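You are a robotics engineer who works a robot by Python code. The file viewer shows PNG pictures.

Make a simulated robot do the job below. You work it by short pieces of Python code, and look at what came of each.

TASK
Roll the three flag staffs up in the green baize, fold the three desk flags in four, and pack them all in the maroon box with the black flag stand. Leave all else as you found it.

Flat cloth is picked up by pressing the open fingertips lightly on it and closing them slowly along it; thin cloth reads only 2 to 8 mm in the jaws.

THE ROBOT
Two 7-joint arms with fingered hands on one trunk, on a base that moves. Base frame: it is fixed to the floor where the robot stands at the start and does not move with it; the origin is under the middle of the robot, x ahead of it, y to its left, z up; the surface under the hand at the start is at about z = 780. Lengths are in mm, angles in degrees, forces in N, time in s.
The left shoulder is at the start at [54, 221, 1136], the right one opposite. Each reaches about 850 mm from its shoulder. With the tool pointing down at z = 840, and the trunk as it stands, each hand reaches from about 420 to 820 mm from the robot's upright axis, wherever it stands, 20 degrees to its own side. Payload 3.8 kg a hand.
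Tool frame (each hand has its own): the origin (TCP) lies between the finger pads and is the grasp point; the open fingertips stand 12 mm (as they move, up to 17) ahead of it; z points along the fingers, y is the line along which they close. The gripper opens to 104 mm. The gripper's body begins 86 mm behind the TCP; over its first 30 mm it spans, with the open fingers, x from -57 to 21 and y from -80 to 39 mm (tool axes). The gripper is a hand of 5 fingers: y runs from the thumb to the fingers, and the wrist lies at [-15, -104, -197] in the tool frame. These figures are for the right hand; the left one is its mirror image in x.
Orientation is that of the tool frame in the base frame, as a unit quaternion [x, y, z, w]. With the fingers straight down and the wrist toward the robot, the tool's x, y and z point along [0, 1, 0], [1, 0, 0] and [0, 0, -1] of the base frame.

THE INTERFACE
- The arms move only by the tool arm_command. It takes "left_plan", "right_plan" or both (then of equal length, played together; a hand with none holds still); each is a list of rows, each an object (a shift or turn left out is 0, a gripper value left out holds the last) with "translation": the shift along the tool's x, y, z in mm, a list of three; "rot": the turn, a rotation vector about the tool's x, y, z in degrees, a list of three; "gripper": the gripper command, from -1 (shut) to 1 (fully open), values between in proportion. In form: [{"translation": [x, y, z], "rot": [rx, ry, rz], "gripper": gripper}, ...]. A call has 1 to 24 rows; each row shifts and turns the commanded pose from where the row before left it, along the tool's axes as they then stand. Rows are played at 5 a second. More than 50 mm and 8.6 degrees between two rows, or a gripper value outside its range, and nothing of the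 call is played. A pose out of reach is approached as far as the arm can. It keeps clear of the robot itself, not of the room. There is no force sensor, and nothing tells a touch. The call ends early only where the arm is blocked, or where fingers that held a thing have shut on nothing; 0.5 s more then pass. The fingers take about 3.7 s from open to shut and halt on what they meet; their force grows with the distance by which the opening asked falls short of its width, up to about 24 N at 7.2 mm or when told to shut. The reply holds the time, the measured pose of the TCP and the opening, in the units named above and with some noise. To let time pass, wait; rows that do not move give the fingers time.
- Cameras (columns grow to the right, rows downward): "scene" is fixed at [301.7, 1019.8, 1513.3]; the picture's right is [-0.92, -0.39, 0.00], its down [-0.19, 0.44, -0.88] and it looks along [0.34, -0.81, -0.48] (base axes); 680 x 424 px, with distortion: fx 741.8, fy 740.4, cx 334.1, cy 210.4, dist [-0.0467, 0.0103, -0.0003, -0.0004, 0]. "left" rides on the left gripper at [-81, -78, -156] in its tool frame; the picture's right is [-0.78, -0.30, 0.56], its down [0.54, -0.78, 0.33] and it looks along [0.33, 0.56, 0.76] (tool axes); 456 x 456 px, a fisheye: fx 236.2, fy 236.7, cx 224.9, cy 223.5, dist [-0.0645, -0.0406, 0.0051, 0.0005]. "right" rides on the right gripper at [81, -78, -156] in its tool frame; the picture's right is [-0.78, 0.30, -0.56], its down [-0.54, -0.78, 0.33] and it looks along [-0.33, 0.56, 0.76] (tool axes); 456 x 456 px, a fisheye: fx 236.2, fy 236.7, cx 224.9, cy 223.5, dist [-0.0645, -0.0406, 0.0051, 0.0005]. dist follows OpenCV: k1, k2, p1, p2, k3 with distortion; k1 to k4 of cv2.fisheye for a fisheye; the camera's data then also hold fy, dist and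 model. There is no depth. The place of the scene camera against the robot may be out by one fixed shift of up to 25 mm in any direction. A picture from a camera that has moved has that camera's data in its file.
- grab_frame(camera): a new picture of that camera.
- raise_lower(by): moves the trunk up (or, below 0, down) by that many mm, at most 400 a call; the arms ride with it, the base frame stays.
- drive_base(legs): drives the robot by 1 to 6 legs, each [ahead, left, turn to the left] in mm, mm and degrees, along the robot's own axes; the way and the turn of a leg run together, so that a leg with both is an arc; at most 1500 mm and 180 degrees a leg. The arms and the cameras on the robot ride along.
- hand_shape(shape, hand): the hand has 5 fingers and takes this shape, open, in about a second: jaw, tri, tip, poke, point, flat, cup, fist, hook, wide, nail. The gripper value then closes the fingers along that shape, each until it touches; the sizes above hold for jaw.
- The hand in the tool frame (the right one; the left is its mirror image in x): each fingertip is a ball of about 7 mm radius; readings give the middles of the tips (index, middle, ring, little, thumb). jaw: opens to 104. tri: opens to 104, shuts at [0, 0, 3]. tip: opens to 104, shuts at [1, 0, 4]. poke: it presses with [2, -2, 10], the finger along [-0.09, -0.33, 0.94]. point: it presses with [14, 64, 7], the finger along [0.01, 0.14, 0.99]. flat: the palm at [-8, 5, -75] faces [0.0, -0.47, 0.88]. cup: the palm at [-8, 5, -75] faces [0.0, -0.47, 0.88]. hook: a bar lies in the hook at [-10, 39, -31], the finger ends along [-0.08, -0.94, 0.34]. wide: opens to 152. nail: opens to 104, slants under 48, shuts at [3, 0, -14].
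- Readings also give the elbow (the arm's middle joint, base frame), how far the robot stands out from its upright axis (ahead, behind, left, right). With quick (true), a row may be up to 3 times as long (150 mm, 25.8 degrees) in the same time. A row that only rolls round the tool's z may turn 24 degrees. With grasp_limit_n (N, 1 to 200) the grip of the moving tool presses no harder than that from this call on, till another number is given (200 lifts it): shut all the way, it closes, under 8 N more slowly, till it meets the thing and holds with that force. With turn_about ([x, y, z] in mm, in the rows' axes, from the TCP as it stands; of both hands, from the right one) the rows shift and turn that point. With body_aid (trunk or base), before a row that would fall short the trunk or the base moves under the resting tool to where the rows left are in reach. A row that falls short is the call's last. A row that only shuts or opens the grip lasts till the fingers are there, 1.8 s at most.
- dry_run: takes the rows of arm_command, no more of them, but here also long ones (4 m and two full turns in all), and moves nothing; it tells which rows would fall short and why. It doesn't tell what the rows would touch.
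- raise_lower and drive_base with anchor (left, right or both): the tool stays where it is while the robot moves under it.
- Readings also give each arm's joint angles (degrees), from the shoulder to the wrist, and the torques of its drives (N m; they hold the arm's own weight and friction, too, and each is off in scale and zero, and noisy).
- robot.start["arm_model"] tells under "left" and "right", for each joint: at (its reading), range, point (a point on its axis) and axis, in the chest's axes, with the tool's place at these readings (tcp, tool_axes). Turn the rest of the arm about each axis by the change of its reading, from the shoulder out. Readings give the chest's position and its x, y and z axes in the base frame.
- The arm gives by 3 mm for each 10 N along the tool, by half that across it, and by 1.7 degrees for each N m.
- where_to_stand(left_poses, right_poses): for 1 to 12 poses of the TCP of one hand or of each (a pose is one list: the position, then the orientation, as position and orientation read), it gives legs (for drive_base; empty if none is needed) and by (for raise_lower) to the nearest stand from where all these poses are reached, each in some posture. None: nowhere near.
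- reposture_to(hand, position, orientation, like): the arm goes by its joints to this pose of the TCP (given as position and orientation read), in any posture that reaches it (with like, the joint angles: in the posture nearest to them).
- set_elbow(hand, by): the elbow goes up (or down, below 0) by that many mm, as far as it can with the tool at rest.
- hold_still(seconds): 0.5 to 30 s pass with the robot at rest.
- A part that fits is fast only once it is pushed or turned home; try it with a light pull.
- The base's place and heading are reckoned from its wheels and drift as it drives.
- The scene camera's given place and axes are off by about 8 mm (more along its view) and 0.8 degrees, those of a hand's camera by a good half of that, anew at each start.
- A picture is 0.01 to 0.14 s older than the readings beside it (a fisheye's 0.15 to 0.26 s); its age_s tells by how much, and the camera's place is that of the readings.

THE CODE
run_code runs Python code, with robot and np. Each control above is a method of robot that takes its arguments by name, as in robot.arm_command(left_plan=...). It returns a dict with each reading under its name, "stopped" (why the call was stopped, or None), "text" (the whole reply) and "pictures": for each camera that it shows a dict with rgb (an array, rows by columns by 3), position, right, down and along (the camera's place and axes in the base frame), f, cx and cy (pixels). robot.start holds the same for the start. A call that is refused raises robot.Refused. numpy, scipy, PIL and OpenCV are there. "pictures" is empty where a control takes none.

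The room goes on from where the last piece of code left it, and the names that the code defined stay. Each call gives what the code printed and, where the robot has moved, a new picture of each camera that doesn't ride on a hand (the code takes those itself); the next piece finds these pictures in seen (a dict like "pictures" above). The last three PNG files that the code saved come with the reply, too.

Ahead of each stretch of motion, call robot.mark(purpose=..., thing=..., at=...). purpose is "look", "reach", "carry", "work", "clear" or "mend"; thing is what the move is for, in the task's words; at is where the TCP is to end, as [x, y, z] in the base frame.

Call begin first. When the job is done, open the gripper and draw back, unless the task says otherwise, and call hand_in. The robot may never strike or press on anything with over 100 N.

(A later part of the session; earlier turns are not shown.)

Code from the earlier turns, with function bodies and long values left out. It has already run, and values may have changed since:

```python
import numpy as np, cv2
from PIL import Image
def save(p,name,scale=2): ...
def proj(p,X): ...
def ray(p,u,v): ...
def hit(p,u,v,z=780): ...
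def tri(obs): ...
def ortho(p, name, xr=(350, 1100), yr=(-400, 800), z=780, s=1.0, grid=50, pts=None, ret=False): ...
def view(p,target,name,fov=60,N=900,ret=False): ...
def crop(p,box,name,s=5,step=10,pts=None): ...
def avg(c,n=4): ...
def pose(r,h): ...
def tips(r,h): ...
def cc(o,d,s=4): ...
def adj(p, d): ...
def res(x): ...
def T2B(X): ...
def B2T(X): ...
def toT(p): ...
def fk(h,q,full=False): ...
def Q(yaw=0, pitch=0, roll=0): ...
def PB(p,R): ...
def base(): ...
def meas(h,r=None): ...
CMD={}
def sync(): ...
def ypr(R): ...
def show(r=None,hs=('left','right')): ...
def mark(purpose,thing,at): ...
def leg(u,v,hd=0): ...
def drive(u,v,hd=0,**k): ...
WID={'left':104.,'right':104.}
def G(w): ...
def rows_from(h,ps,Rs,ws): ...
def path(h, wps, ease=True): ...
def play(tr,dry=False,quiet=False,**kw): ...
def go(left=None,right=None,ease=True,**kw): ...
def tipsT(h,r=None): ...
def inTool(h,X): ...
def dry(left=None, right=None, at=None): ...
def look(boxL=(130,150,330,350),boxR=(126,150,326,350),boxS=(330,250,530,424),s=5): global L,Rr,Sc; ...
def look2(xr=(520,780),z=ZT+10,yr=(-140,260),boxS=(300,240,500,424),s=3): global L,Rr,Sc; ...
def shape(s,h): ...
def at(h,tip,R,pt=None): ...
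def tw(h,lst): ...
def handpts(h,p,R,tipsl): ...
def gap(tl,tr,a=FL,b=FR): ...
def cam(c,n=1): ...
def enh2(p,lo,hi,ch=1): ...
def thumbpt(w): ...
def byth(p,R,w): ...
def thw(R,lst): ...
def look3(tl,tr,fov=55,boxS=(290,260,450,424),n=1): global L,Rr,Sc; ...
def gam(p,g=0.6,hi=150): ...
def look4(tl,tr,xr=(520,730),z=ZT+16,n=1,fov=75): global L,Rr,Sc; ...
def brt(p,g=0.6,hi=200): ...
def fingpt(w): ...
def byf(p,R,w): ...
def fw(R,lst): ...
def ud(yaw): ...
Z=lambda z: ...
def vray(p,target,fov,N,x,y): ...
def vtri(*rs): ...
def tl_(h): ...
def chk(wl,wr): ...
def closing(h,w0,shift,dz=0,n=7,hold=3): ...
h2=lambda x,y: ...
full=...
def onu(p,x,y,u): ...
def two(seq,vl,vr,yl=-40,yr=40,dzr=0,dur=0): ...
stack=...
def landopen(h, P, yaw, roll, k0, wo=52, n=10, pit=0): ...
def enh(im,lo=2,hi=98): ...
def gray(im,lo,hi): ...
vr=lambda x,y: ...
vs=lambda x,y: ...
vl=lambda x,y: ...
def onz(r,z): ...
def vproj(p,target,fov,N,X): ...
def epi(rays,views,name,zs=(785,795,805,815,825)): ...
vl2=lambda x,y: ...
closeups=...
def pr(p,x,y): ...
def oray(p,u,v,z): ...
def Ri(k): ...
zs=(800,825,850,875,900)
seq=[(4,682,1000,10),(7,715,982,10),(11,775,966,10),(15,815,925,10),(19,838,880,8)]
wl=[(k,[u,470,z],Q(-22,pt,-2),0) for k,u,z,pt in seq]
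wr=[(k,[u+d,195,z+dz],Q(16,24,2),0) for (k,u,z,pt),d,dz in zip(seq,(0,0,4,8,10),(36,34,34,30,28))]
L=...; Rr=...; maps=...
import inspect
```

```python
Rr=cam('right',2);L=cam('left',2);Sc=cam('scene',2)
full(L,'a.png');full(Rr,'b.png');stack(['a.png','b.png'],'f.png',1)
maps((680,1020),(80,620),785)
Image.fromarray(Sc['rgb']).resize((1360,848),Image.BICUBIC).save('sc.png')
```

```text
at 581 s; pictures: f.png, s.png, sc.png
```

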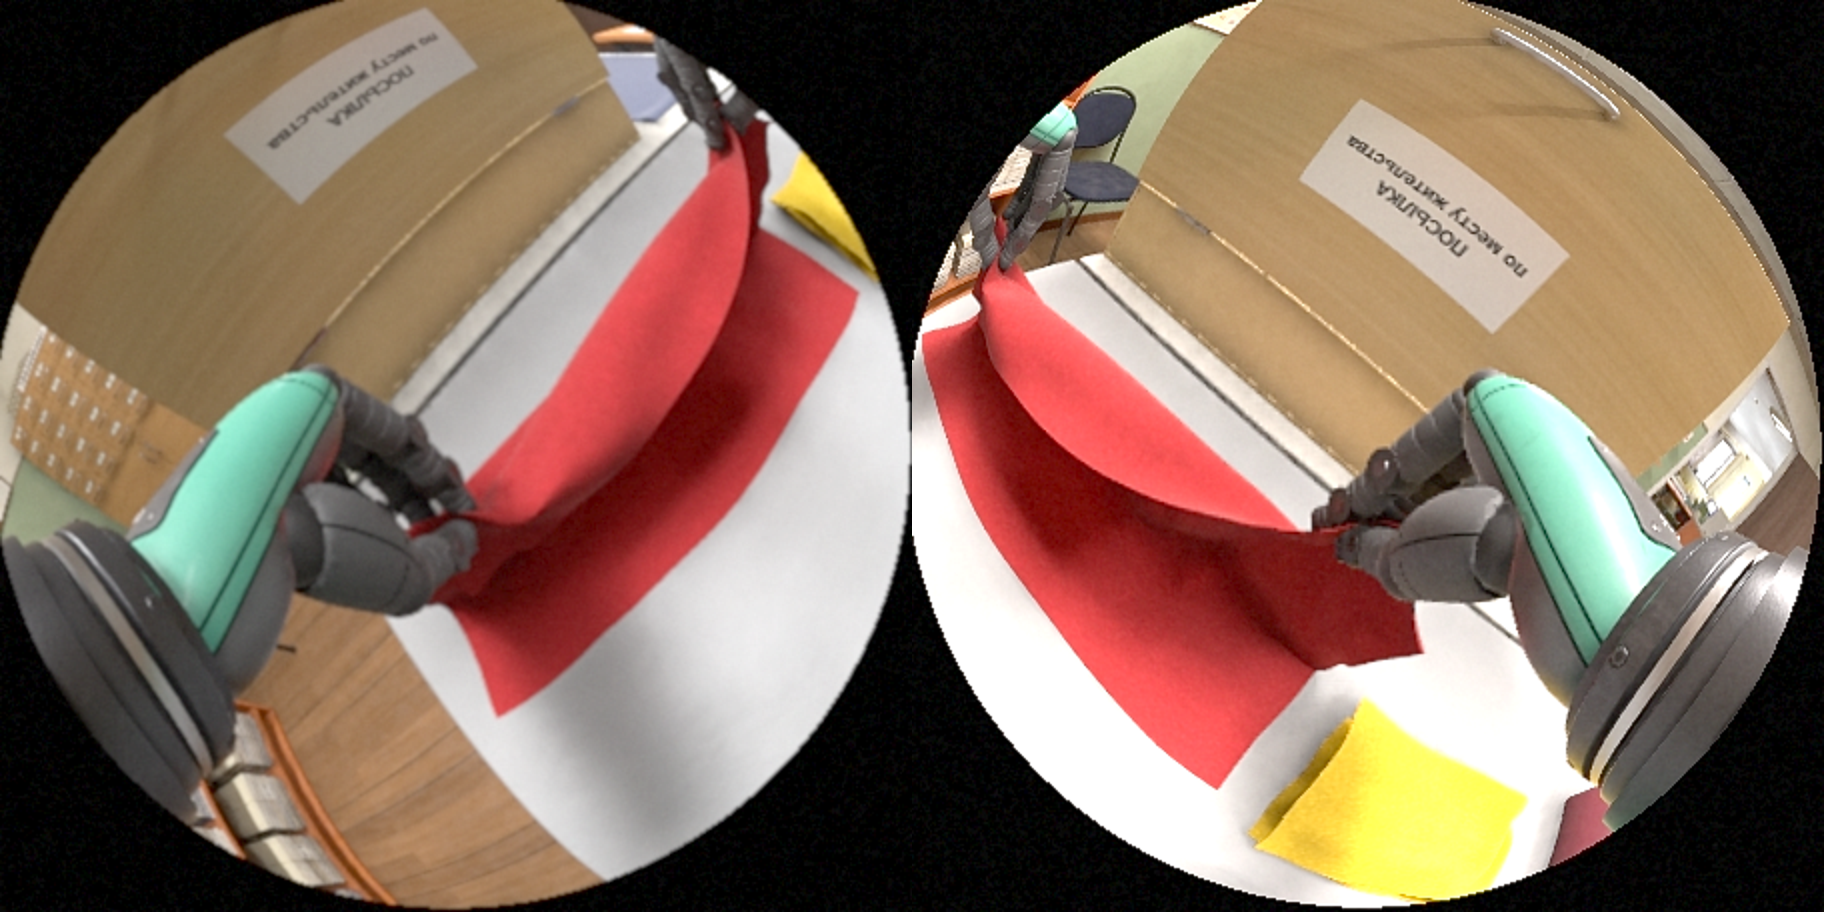

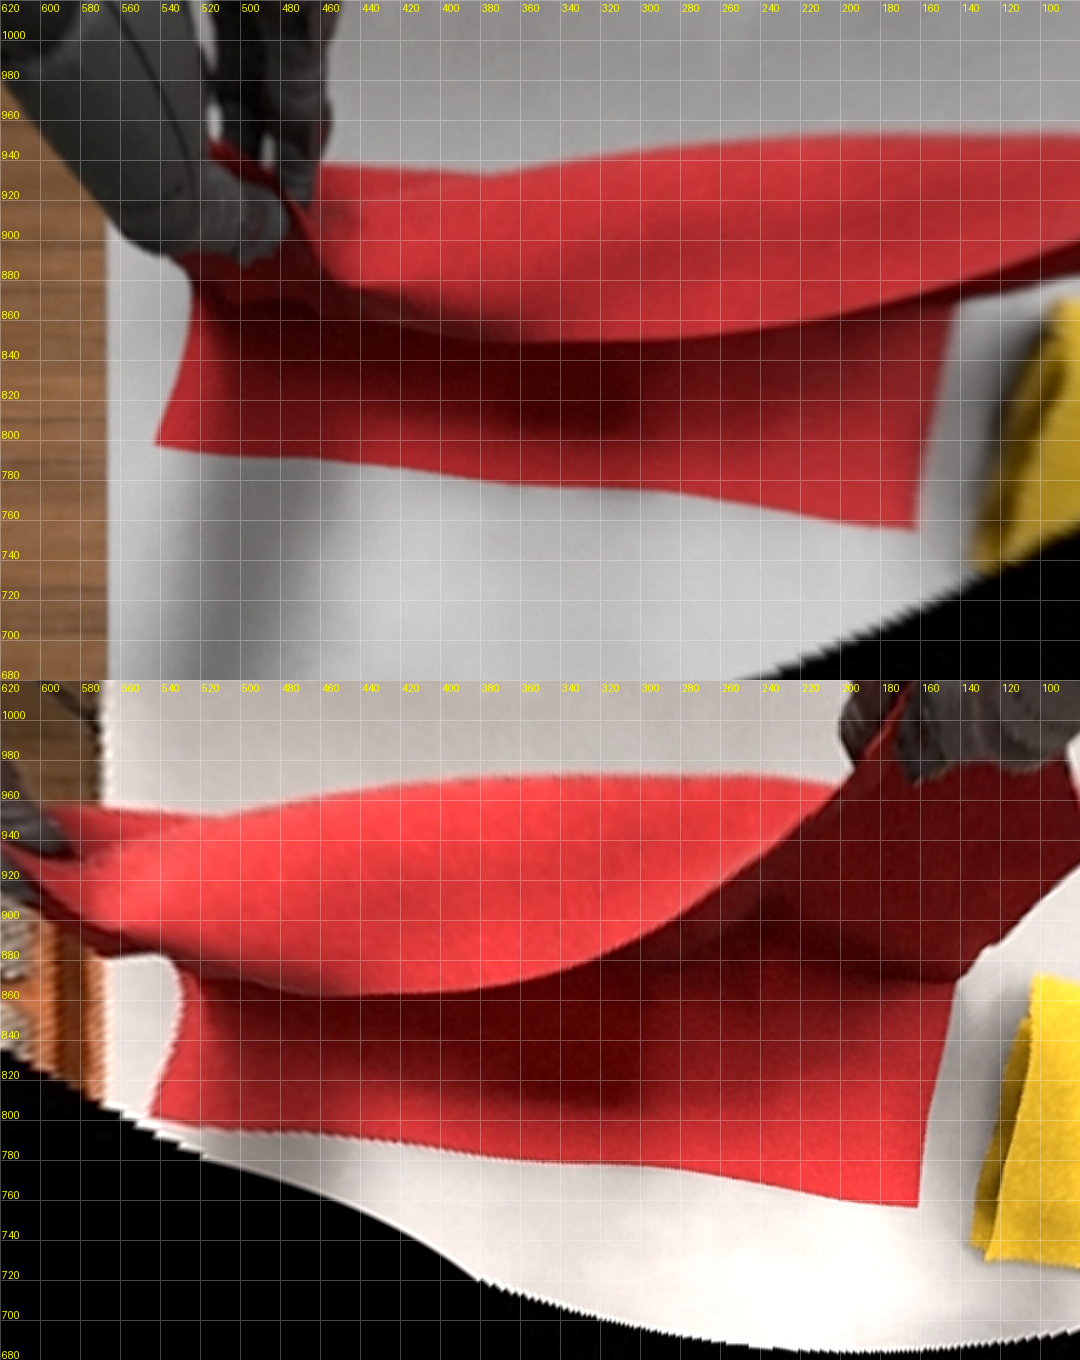

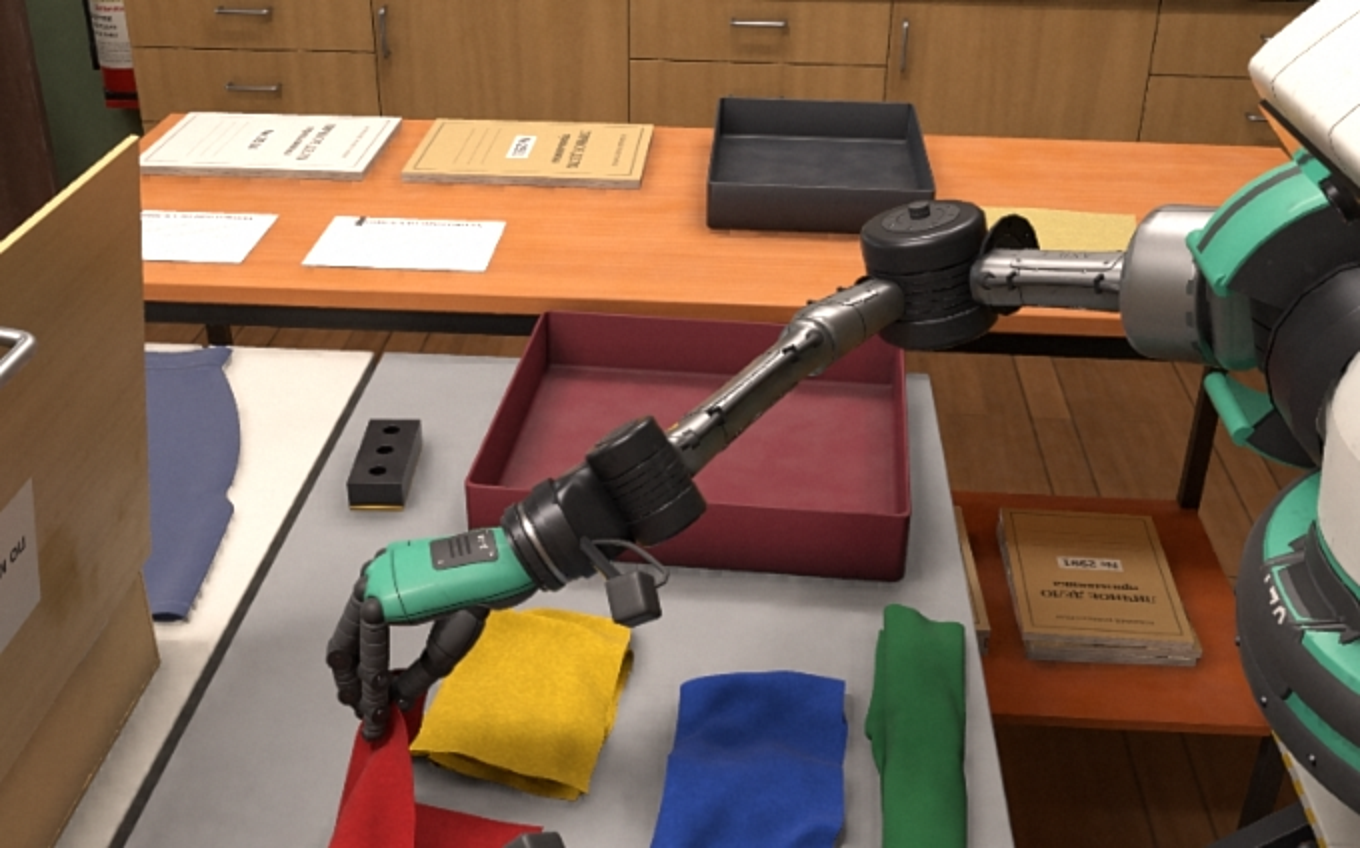

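```python
wl=[(4,(840,480,866),Q(-20,-3,-2),None),(9,(842,495,845),Q(-18,-17,-2),None)]
wr=[(4,(822,204,887),Q(14,25,2),None),(9,(793,216,848),Q(12,26,2),None)]
print(chk(wl,wr))
wl2=wl+[(13,(843,500,828),Q(-18,-22,-2),None)]
wr2=wr+[(13,(779,220,822),Q(10,28,2),None)]
print(chk(wl2,wr2))
```

```text
min gap 158.0 reach True
True
min gap 158.0 reach True
True
at 581 s; pictures: scene
```

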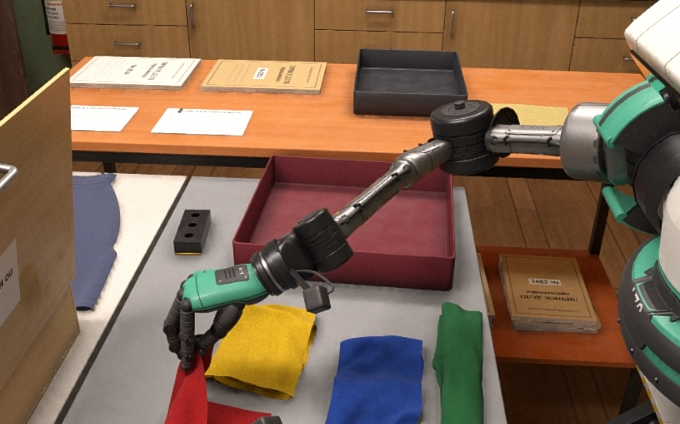

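```python
mark('work','red desk flag (first fold)',(793,216,848))
go(left=wl,right=wr)
Rr=cam('right',2);L=cam('left',2)
full(L,'a.png');full(Rr,'b.png');stack(['a.png','b.png'],'f.png',1)
maps((680,1020),(80,620),785)
```

```text
t 583.7 stopped None base [2.097e+02 2.449e+02 1.000e-01] chest [ 224.  245. 1144.] bow 8.2
left [841.7 494.8 844.6] [-18.1 -16.9  -2. ] err [-0.3 -0.2 -0.4] w 8.3 q [76, 38, -63, 66, 69, -73, 5] elb [ 493.  627. 1055.]
   tips [[-7.0, 9.8, 2.5], [11.0, 9.4, 3.1], [28.3, 7.9, 0.9], [41.9, 9.0, -12.0], [-1.6, -2.8, 0.0]] tq [16.42, 3.7, 6.9, 2.64, -0.35, 0.42, -0.22]
right [792.5 215.7 847.9] [12.2 26.1  2. ] err [-0.5 -0.3 -0.1] w 0.0 q [72, 40, -87, 108, 4, -56, 82] elb [ 483. -139. 1030.]
   tips [[12.4, 1.2, 3.5], [-11.8, 5.1, 5.2], [-27.2, 0.3, 1.0], [-42.1, 1.7, -11.9], [-0.9, -1.8, 3.7]] tq [13.36, 2.03, 8.01, 1.45, -0.76, 0.05, -0.16]
at 584 s; pictures: scene, f.png, s.png
```

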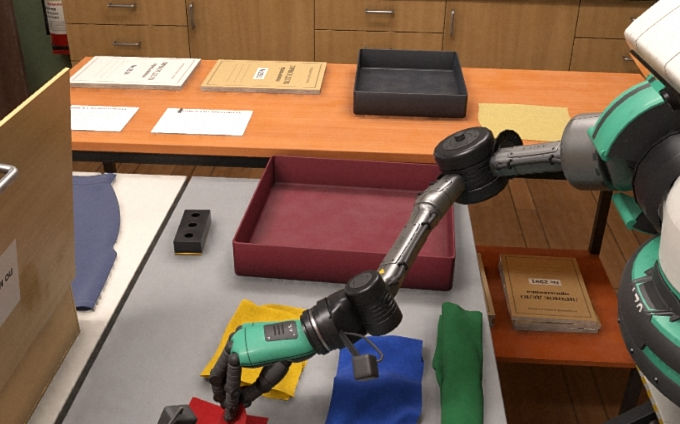

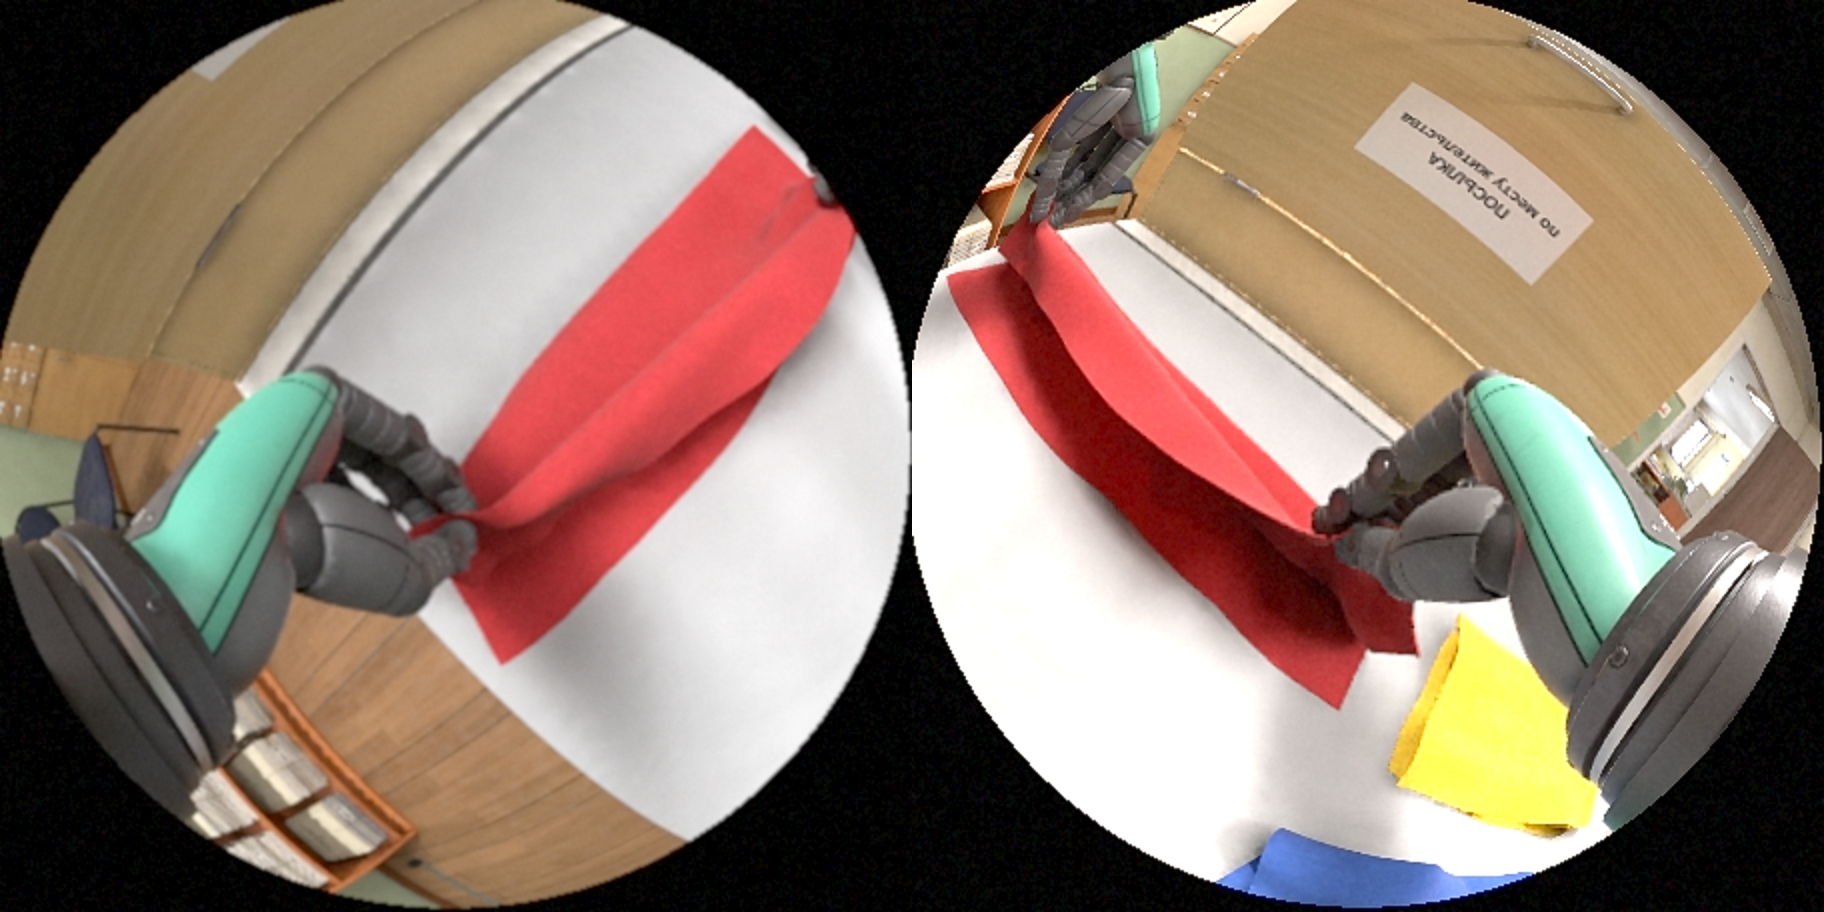

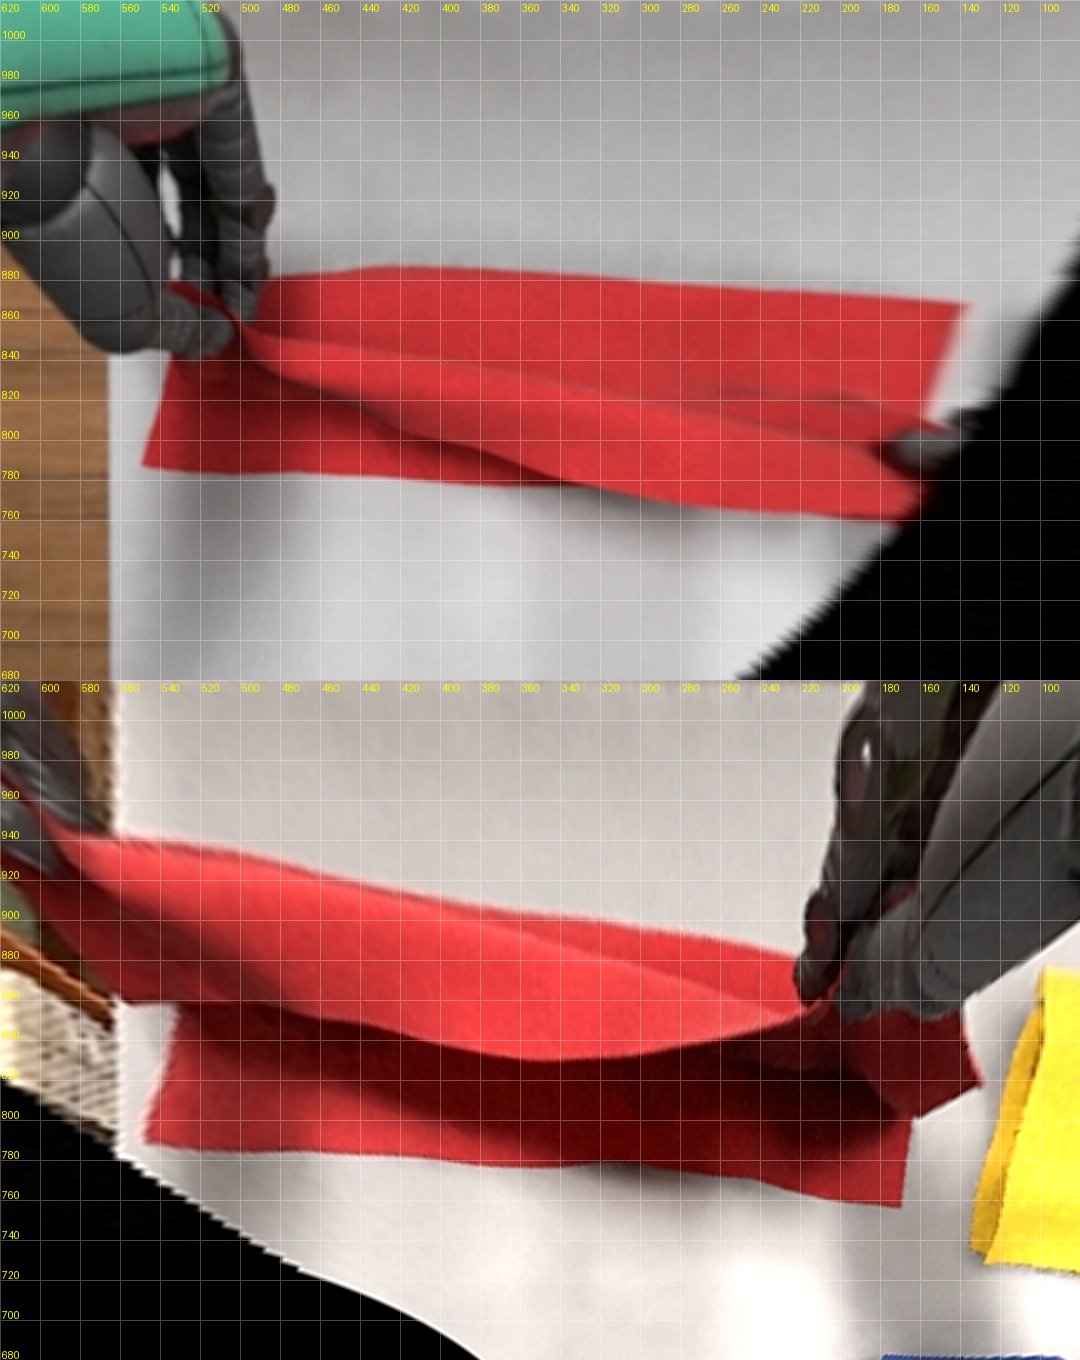

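```python
tl=np.array([825,510,820]);trr=np.array([785,195,825])
a=view(brt(L,.8,230),tl,'',50,700,True);b=view(brt(Rr,.8,230),tl,'',25,700,True)
c=view(brt(Rr,.8,230),trr,'',50,700,True);d=view(brt(L,.8,230),trr,'',25,700,True)
Image.fromarray(np.vstack([np.hstack([a,b]),np.hstack([d,c])])).save('l.png')
Sc=cam('scene',2)
view(Sc,trr,'sc.png',16,800)
```

```text
at 584 s; pictures: l.png, sc.png
```

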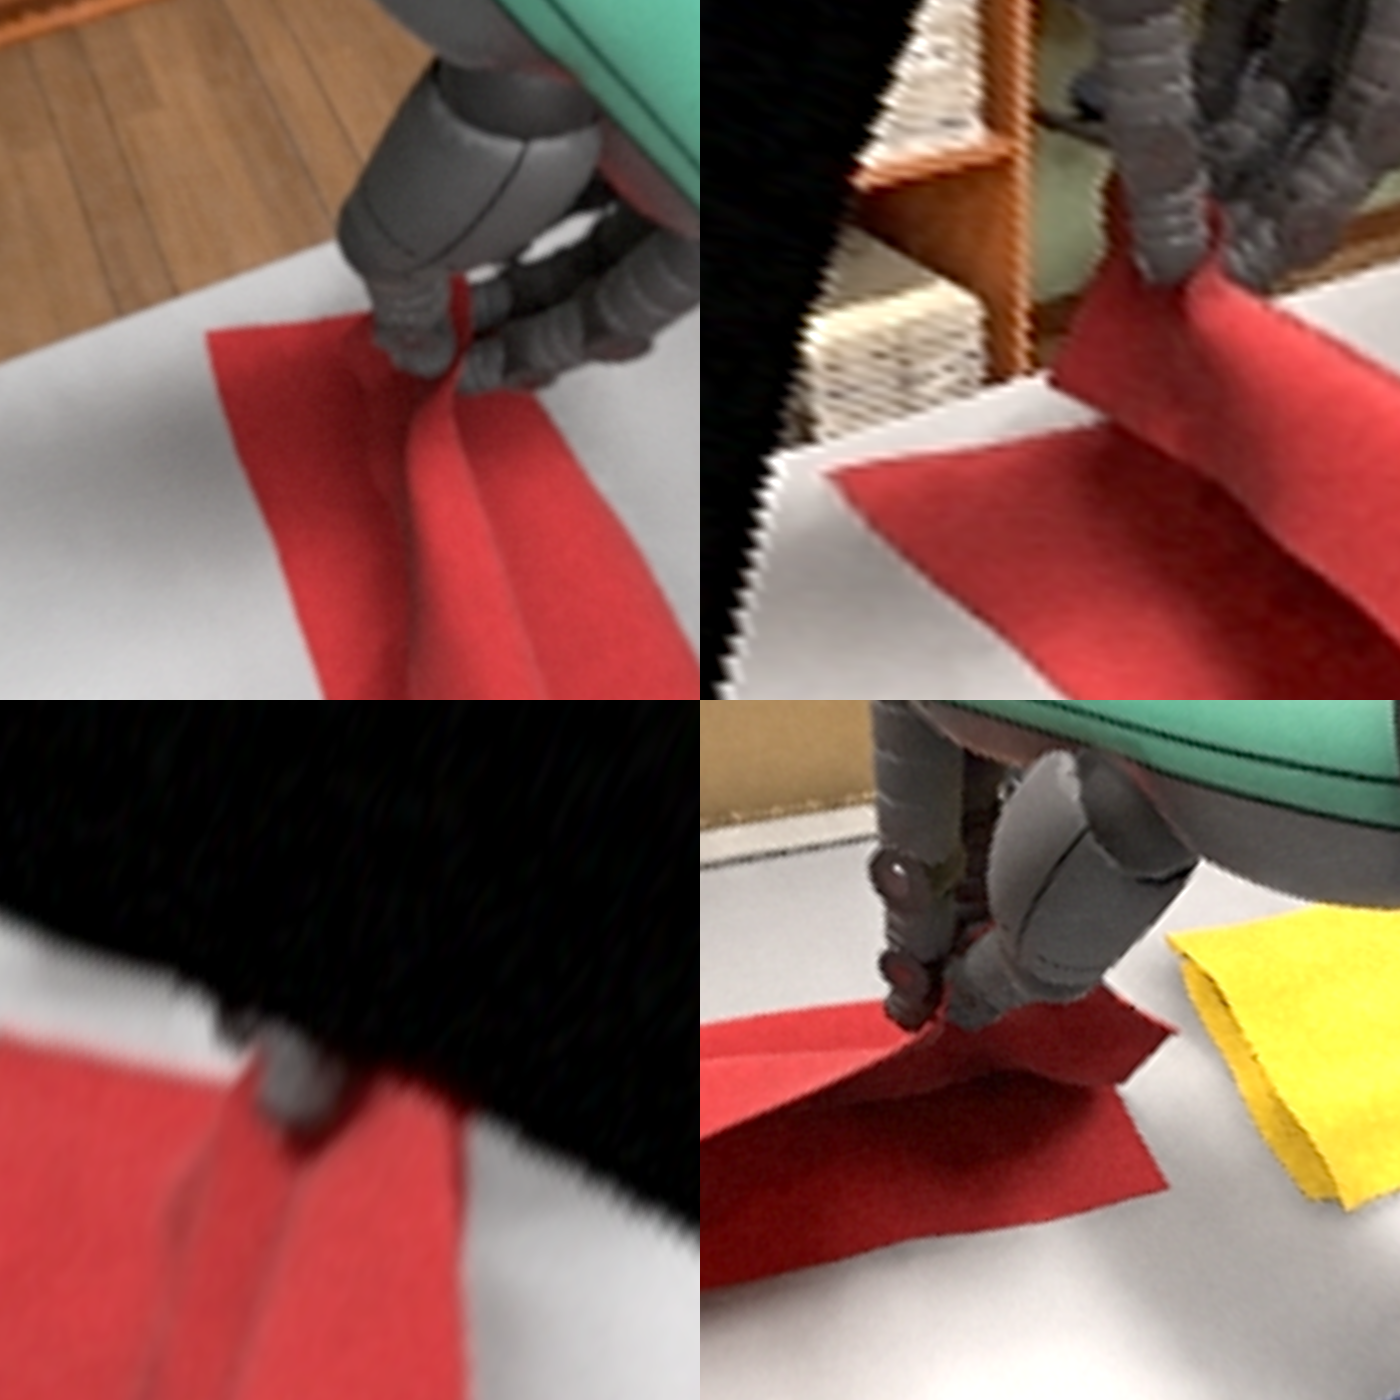

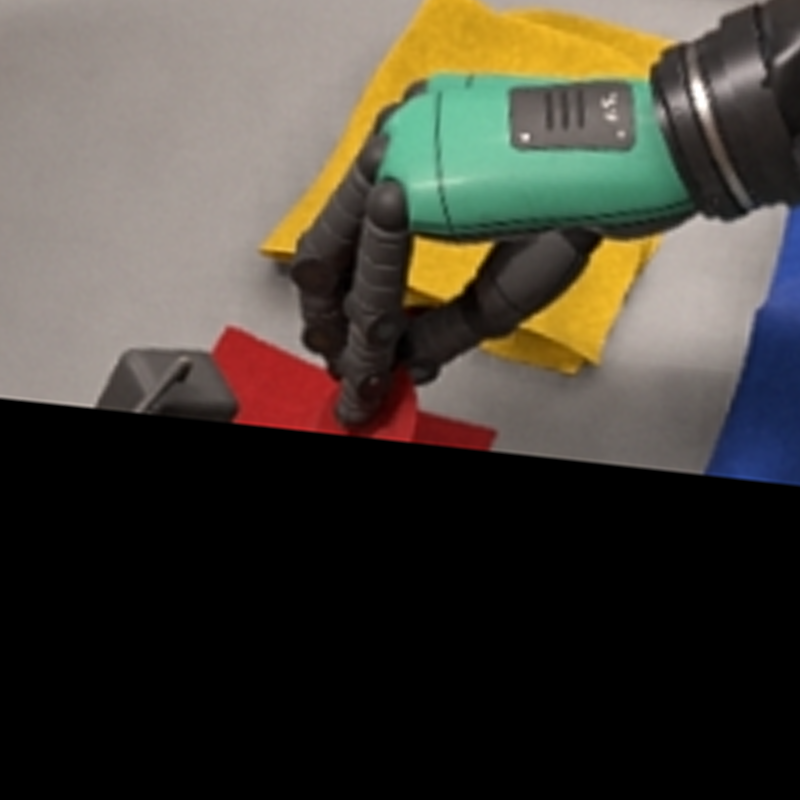

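```python
r1=vray(Rr,tl,25,700,1052-700,378);r2=vray(L,tl,50,700,375,315)
print(vtri(r1,r2))
for z in (790,800,810,820,830): print(z,onz(r1,z),onz(r2,z))
print('right ear')
for (x,y) in [(1178,1030),(1115,1085),(1108,985)]:
    r=vray(Rr,trr,50,700,x-700,y-700)
    print([onz(r,z).round(0).tolist() for z in (790,800,810,820,830,840)])
r3=vray(L,trr,25,700,465,1100-700);print([onz(r3,z).round(0).tolist() for z in (790,800,810,820,830,840)])
print(vtri(vray(Rr,trr,50,700,1178-700,1030-700),r3))
# mid edge
print(L['position'],Rr['position'])
```

```text
(array([838.8, 525.3, 803.4]), [np.float64(1.6), np.float64(1.6)])
790 [854. 549. 790.] [843. 530. 790.]
800 [842. 532. 800.] [841. 526. 800.]
810 [829. 515. 810.] [839. 522. 810.]
820 [817. 498. 820.] [836. 517. 820.]
830 [804. 481. 830.] [834. 513. 830.]
right ear
[[813.0, 132.0, 790.0], [803.0, 139.0, 800.0], [793.0, 147.0, 810.0], [783.0, 155.0, 820.0], [773.0, 162.0, 830.0], [763.0, 170.0, 840.0]]
[[797.0, 166.0, 790.0], [788.0, 172.0, 800.0], [779.0, 177.0, 810.0], [770.0, 183.0, 820.0], [760.0, 188.0, 830.0], [751.0, 194.0, 840.0]]
[[847.0, 142.0, 790.0], [835.0, 149.0, 800.0], [823.0, 156.0, 810.0], [811.0, 163.0, 820.0], [799.0, 170.0, 830.0], [787.0, 177.0, 840.0]]
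[[759.0, 171.0, 790.0], [760.0, 182.0, 800.0], [762.0, 194.0, 810.0], [763.0, 205.0, 820.0], [764.0, 216.0, 830.0], [766.0, 227.0, 840.0]]
(array([765. , 177.4, 820.1]), [np.float64(18.8), np.float64(18.8)])
[ 792.13243275  432.32767048 1022.41223407] [643.23880852 259.94356376 959.10397156]
at 584 s; pictures: none, as the robot has not moved
```

```python
wl=[(4,(828,499,835),Q(-18,-24,-2),0),(9,(827,499,836),None,44)]
wr=[(4,(779,219,830),Q(10,28,2),0),(9,(774,218,831),None,44)]
if chk(wl,wr):
    mark('work','red desk flag (first fold)',(774,218,831))
    go(left=wl,right=wr)
    Rr=cam('right',2);L=cam('left',2)
    full(L,'a.png');full(Rr,'b.png');stack(['a.png','b.png'],'f.png',1)
    maps((680,1020),(80,620),785)
```

```text
min gap 193.0 reach True
t 586.6 stopped None base [2.097e+02 2.449e+02 1.000e-01] chest [ 224.  245. 1144.] bow 8.2
left [826.8 499.8 835. ] [-18.  -24.   -2.1] err [-0.2  0.8 -1. ] w 43.2 q [77, 36, -64, 61, 70, -79, 4] elb [ 502.  615. 1056.]
   tips [[-5.5, 29.2, 3.9], [10.9, 29.3, 4.4], [26.8, 29.2, -0.5], [44.0, 30.9, -11.8], [0.3, -29.6, 2.8]] tq [17.66, 1.69, 6.95, 2.47, 0.0, 0.14, -0.25]
right [773.5 218.1 831.3] [10.4 27.9  1.9] err [-0.5  0.1  0.3] w 42.2 q [68, 39, -88, 110, -4, -60, 86] elb [ 475. -137. 1014.]
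   tips [[5.8, 29.2, 3.4], [-11.1, 29.4, 4.2], [-26.6, 29.7, 1.3], [-42.8, 31.7, -11.7], [-0.3, -29.9, 3.1]] tq [12.19, 1.45, 7.67, 2.57, -0.94, 0.14, -0.09]
at 587 s; pictures: scene, f.png, s.png
```

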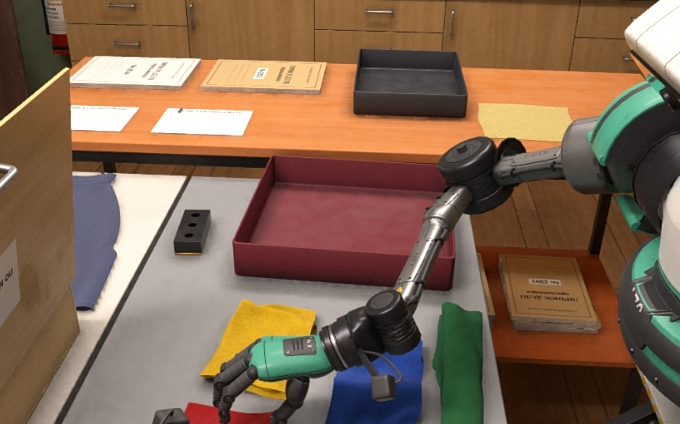

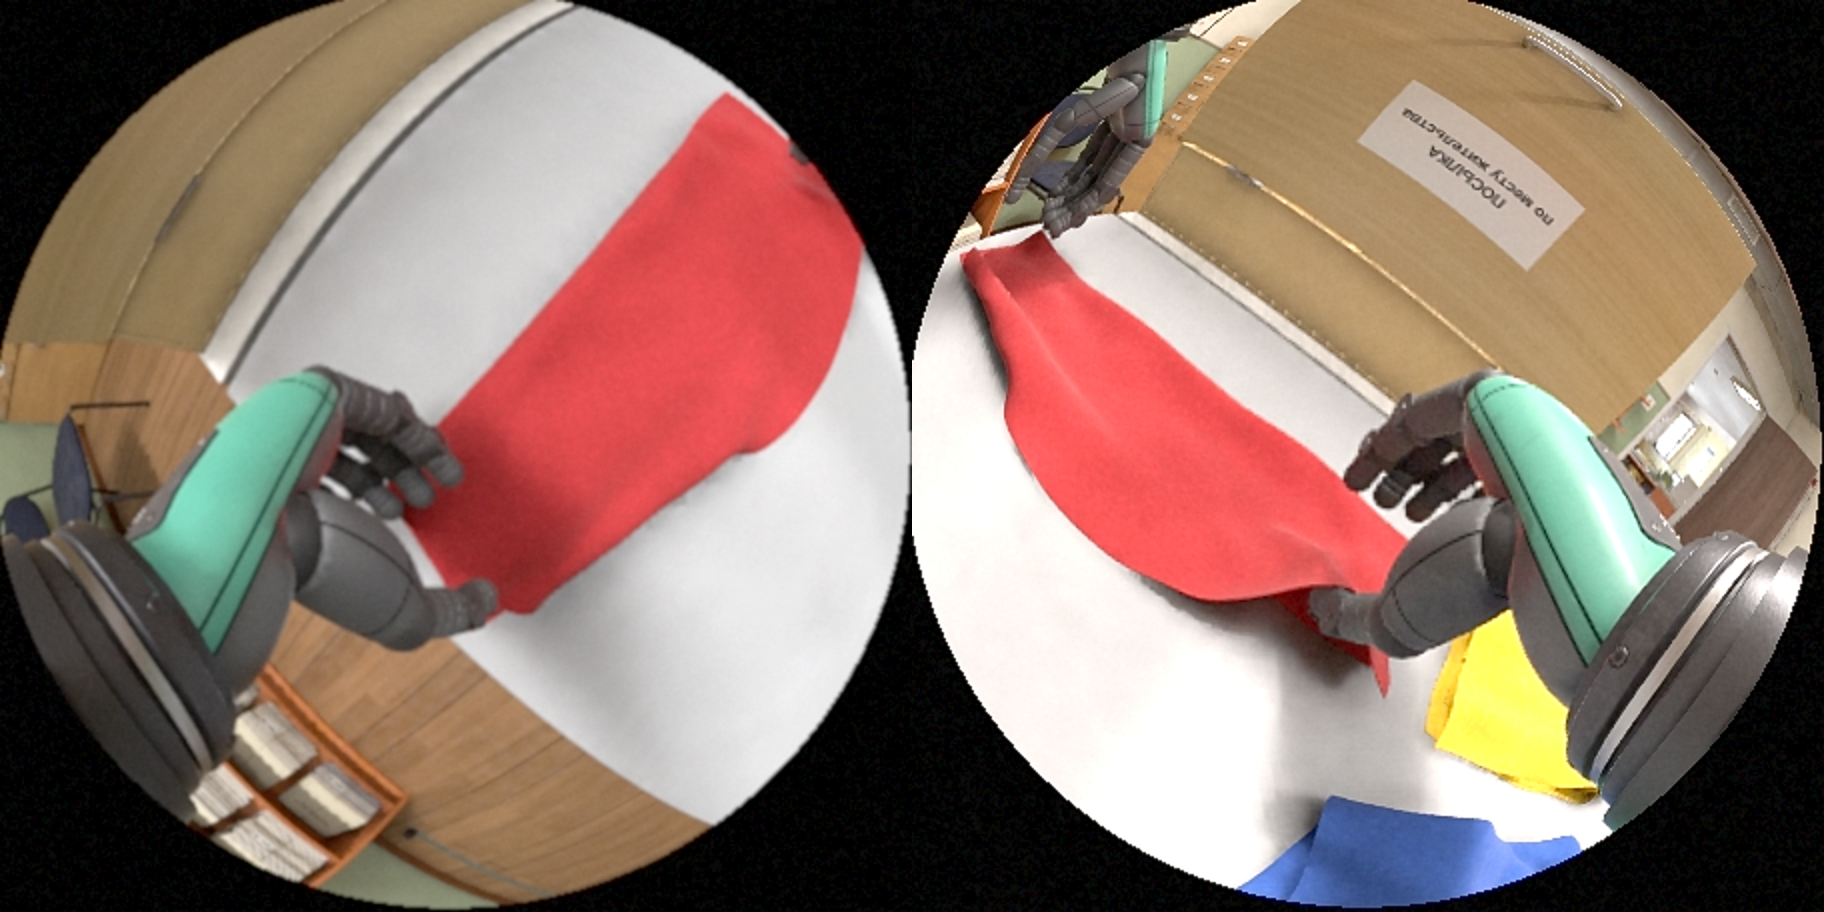

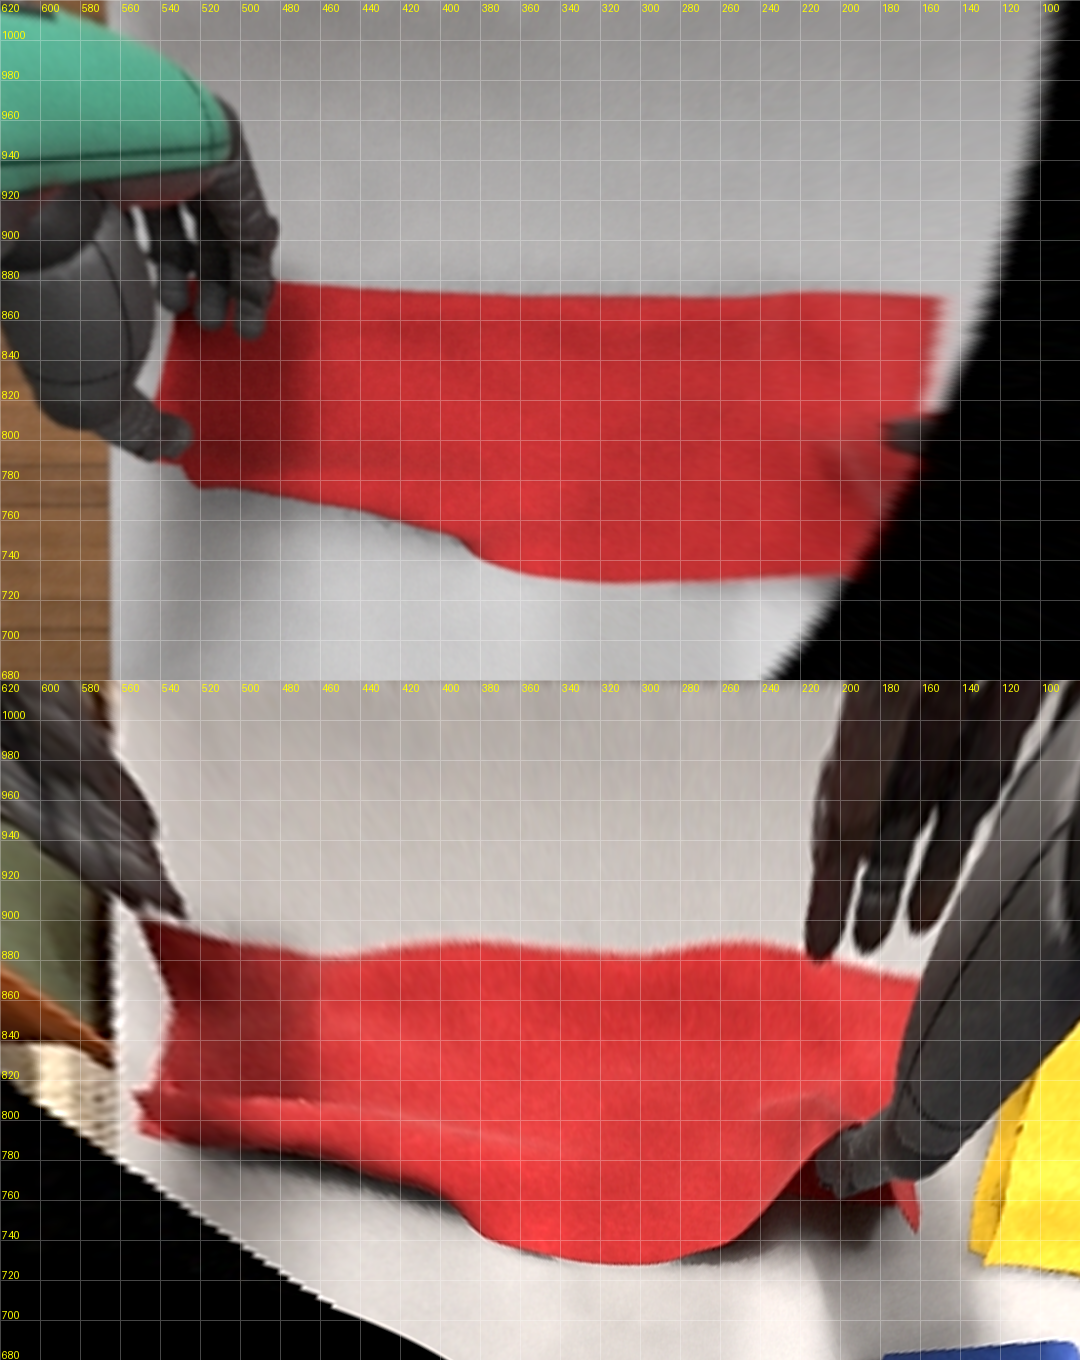

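```python
tl=np.array([790,500,795]);trr=np.array([765,205,810])
a=view(brt(L,.8,230),tl,'',45,700,True);b=view(brt(Rr,.8,230),tl,'',30,700,True)
c=view(brt(Rr,.8,230),trr,'',50,700,True);d=view(brt(L,.8,230),trr+[0,40,0],'',30,700,True)
Image.fromarray(np.vstack([np.hstack([a,b]),np.hstack([d,c])])).save('l.png')
Sc=cam('scene',3)
view(Sc,trr+[0,-30,0],'sc.png',14,800)
print(tipsT('right'),tipsT('left'))
```

```text
[[799.24683192 228.87352182 842.10969037]
 [803.09930208 212.43573527 840.9927092 ]
 [805.08750826 196.95106787 843.23371608]
 [804.11492394 179.86464964 855.17307919]
 [748.91503417 213.4100462  814.58332015]] [[849.04603219 486.62661986 819.73563839]
 [853.75934686 502.30852146 818.69514476]
 [860.30184094 517.07785031 822.68170927]
 [871.33899453 531.99935775 831.73432527]
 [800.1024999  508.63457296 844.48378269]]
at 587 s; pictures: l.png, sc.png
```

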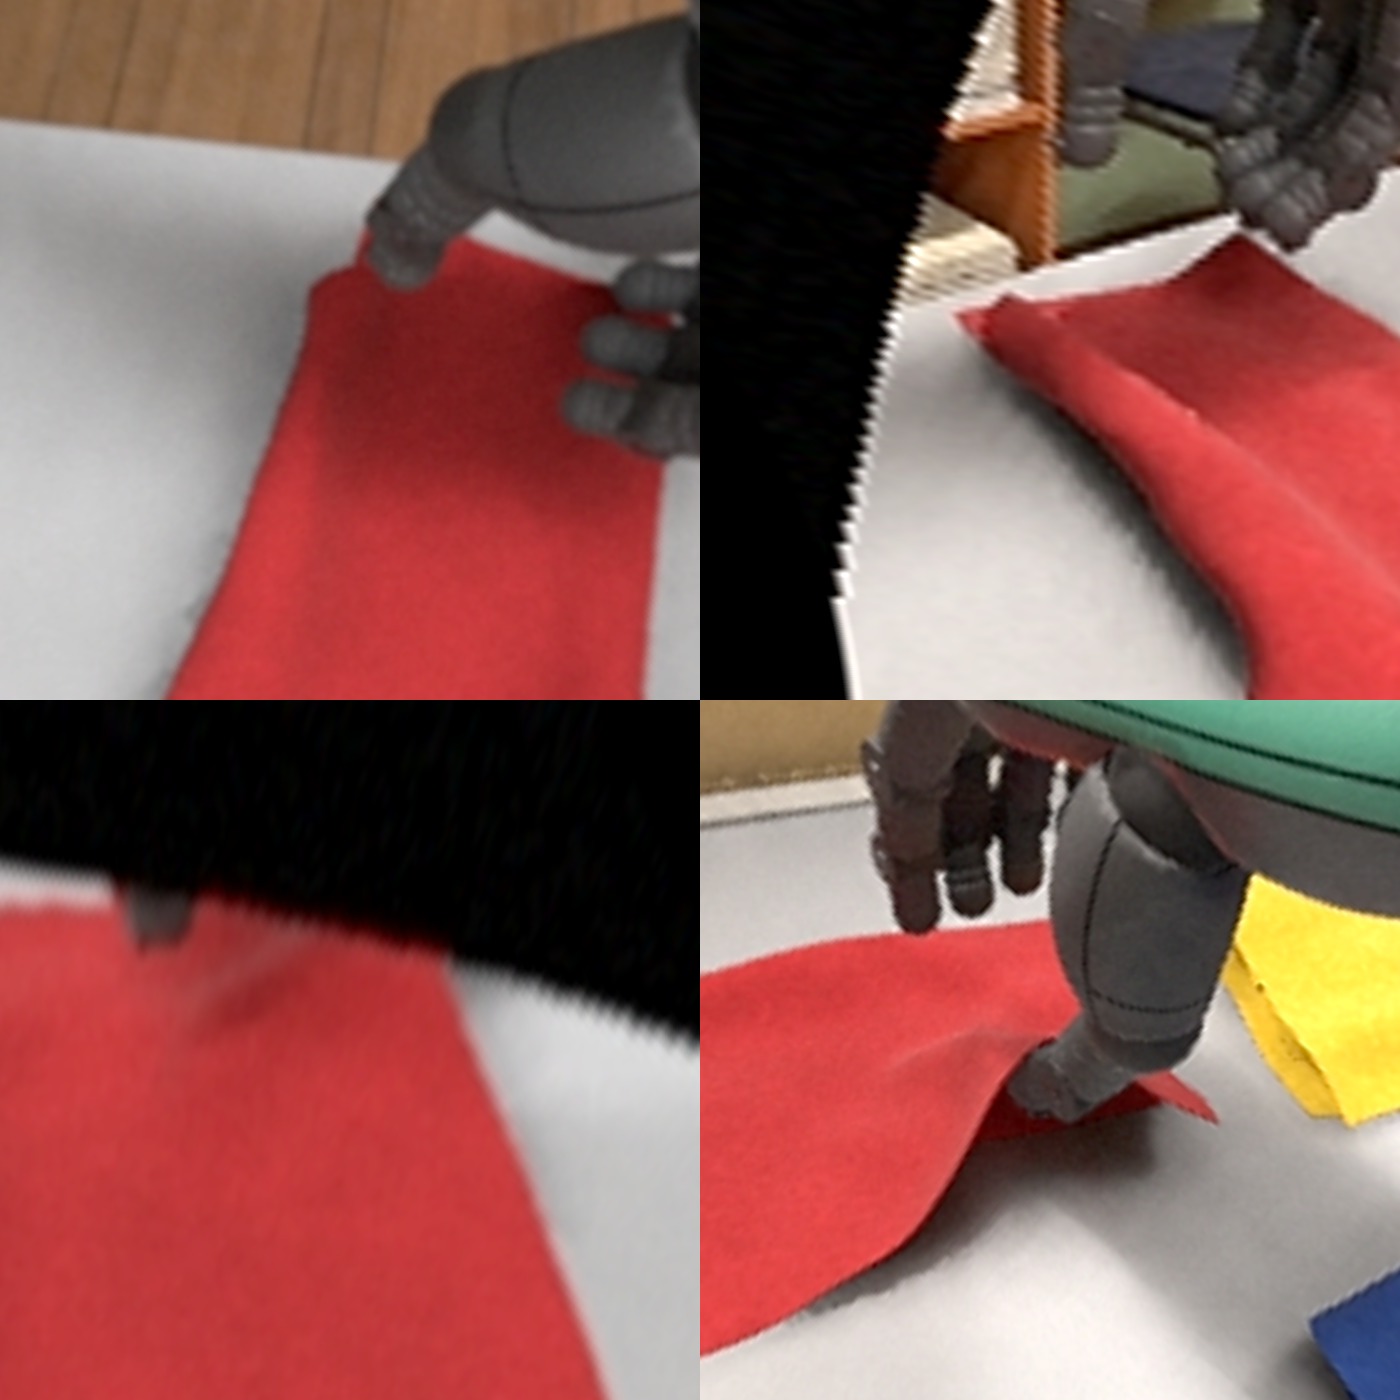

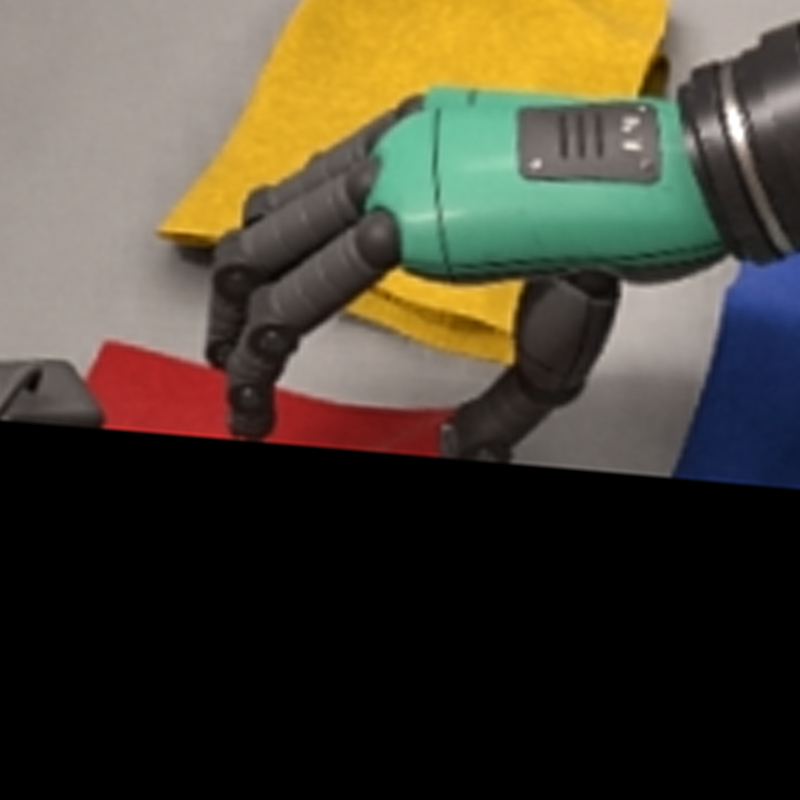

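```python
RL=Q(-12,1,-1.5);RRr=Q(10,28,2)
th=np.array([751,213,812.])
wl=[(4,(790,492,822),Q(-14,-7,-1.5),44),(8,(783,490,799),RL,44),(17,(783,490,799),RL,8),(20,(783,490,800),RL,0)]
wr=[(8,byth(th,RRr,42),RRr,42),(17,byth(th+[2,0,0],RRr,8),RRr,8),(20,byth(th+[2,0,0],RRr,2),RRr,0)]
print(wr)
if chk(wl,wr):
    mark('mend','red desk flag (take the top edge again)',(783,490,800))
    go(left=wl,right=wr,ease=False,grasp_limit_n=16)
    closeups(55)
```

```text
[(8, array([774.64171521, 217.08007757, 827.58596385]), Rotation.from_matrix(array([[-0.1896778 ,  0.86953363,  0.45599736],
                            [ 0.98136273,  0.15332224,  0.11584251],
                            [ 0.03081443,  0.46947156, -0.88240973]])), 42), (17, array([761.85964341, 214.47359948, 819.60494728]), Rotation.from_matrix(array([[-0.1896778 ,  0.86953363,  0.45599736],
                            [ 0.98136273,  0.15332224,  0.11584251],
                            [ 0.03081443,  0.46947156, -0.88240973]])), 8), (20, array([759.25104251, 214.01363276, 818.1965326 ]), Rotation.from_matrix(array([[-0.1896778 ,  0.86953363,  0.45599736],
                            [ 0.98136273,  0.15332224,  0.11584251],
                            [ 0.03081443,  0.46947156, -0.88240973]])), 0)]
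min gap 131.0 reach True
t 591.9 stopped None base [2.097e+02 2.449e+02 1.000e-01] chest [ 224.  245. 1144.] bow 8.2
left [783.1 490.2 799.7] [-12.3   1.   -1.7] err [ 0.1  0.2 -0.3] w 6.4 q [58, 59, -63, 99, 52, -50, 32] elb [ 402.  703. 1036.]
   tips [[-5.9, 8.4, 2.2], [11.4, 7.7, 3.0], [27.7, 4.5, 0.8], [43.3, 6.9, -12.4], [-0.8, -4.5, 0.7]] tq [11.93, 5.11, 8.09, 2.65, -0.24, 0.52, -0.23]
right [758.8 215.  819.4] [10.3 27.9  1.8] err [-0.4  1.   1.2] w 1.2 q [67, 40, -89, 112, -7, -61, 88] elb [ 469. -142. 1010.]
   tips [[7.1, 8.6, 3.6], [-11.5, 7.0, 3.8], [-26.9, 4.3, 0.5], [-42.0, 6.0, -11.7], [0.3, -1.7, 0.6]] tq [11.87, 1.3, 7.49, 2.61, -0.91, 0.11, -0.1]
at 592 s; pictures: scene, l.png
```

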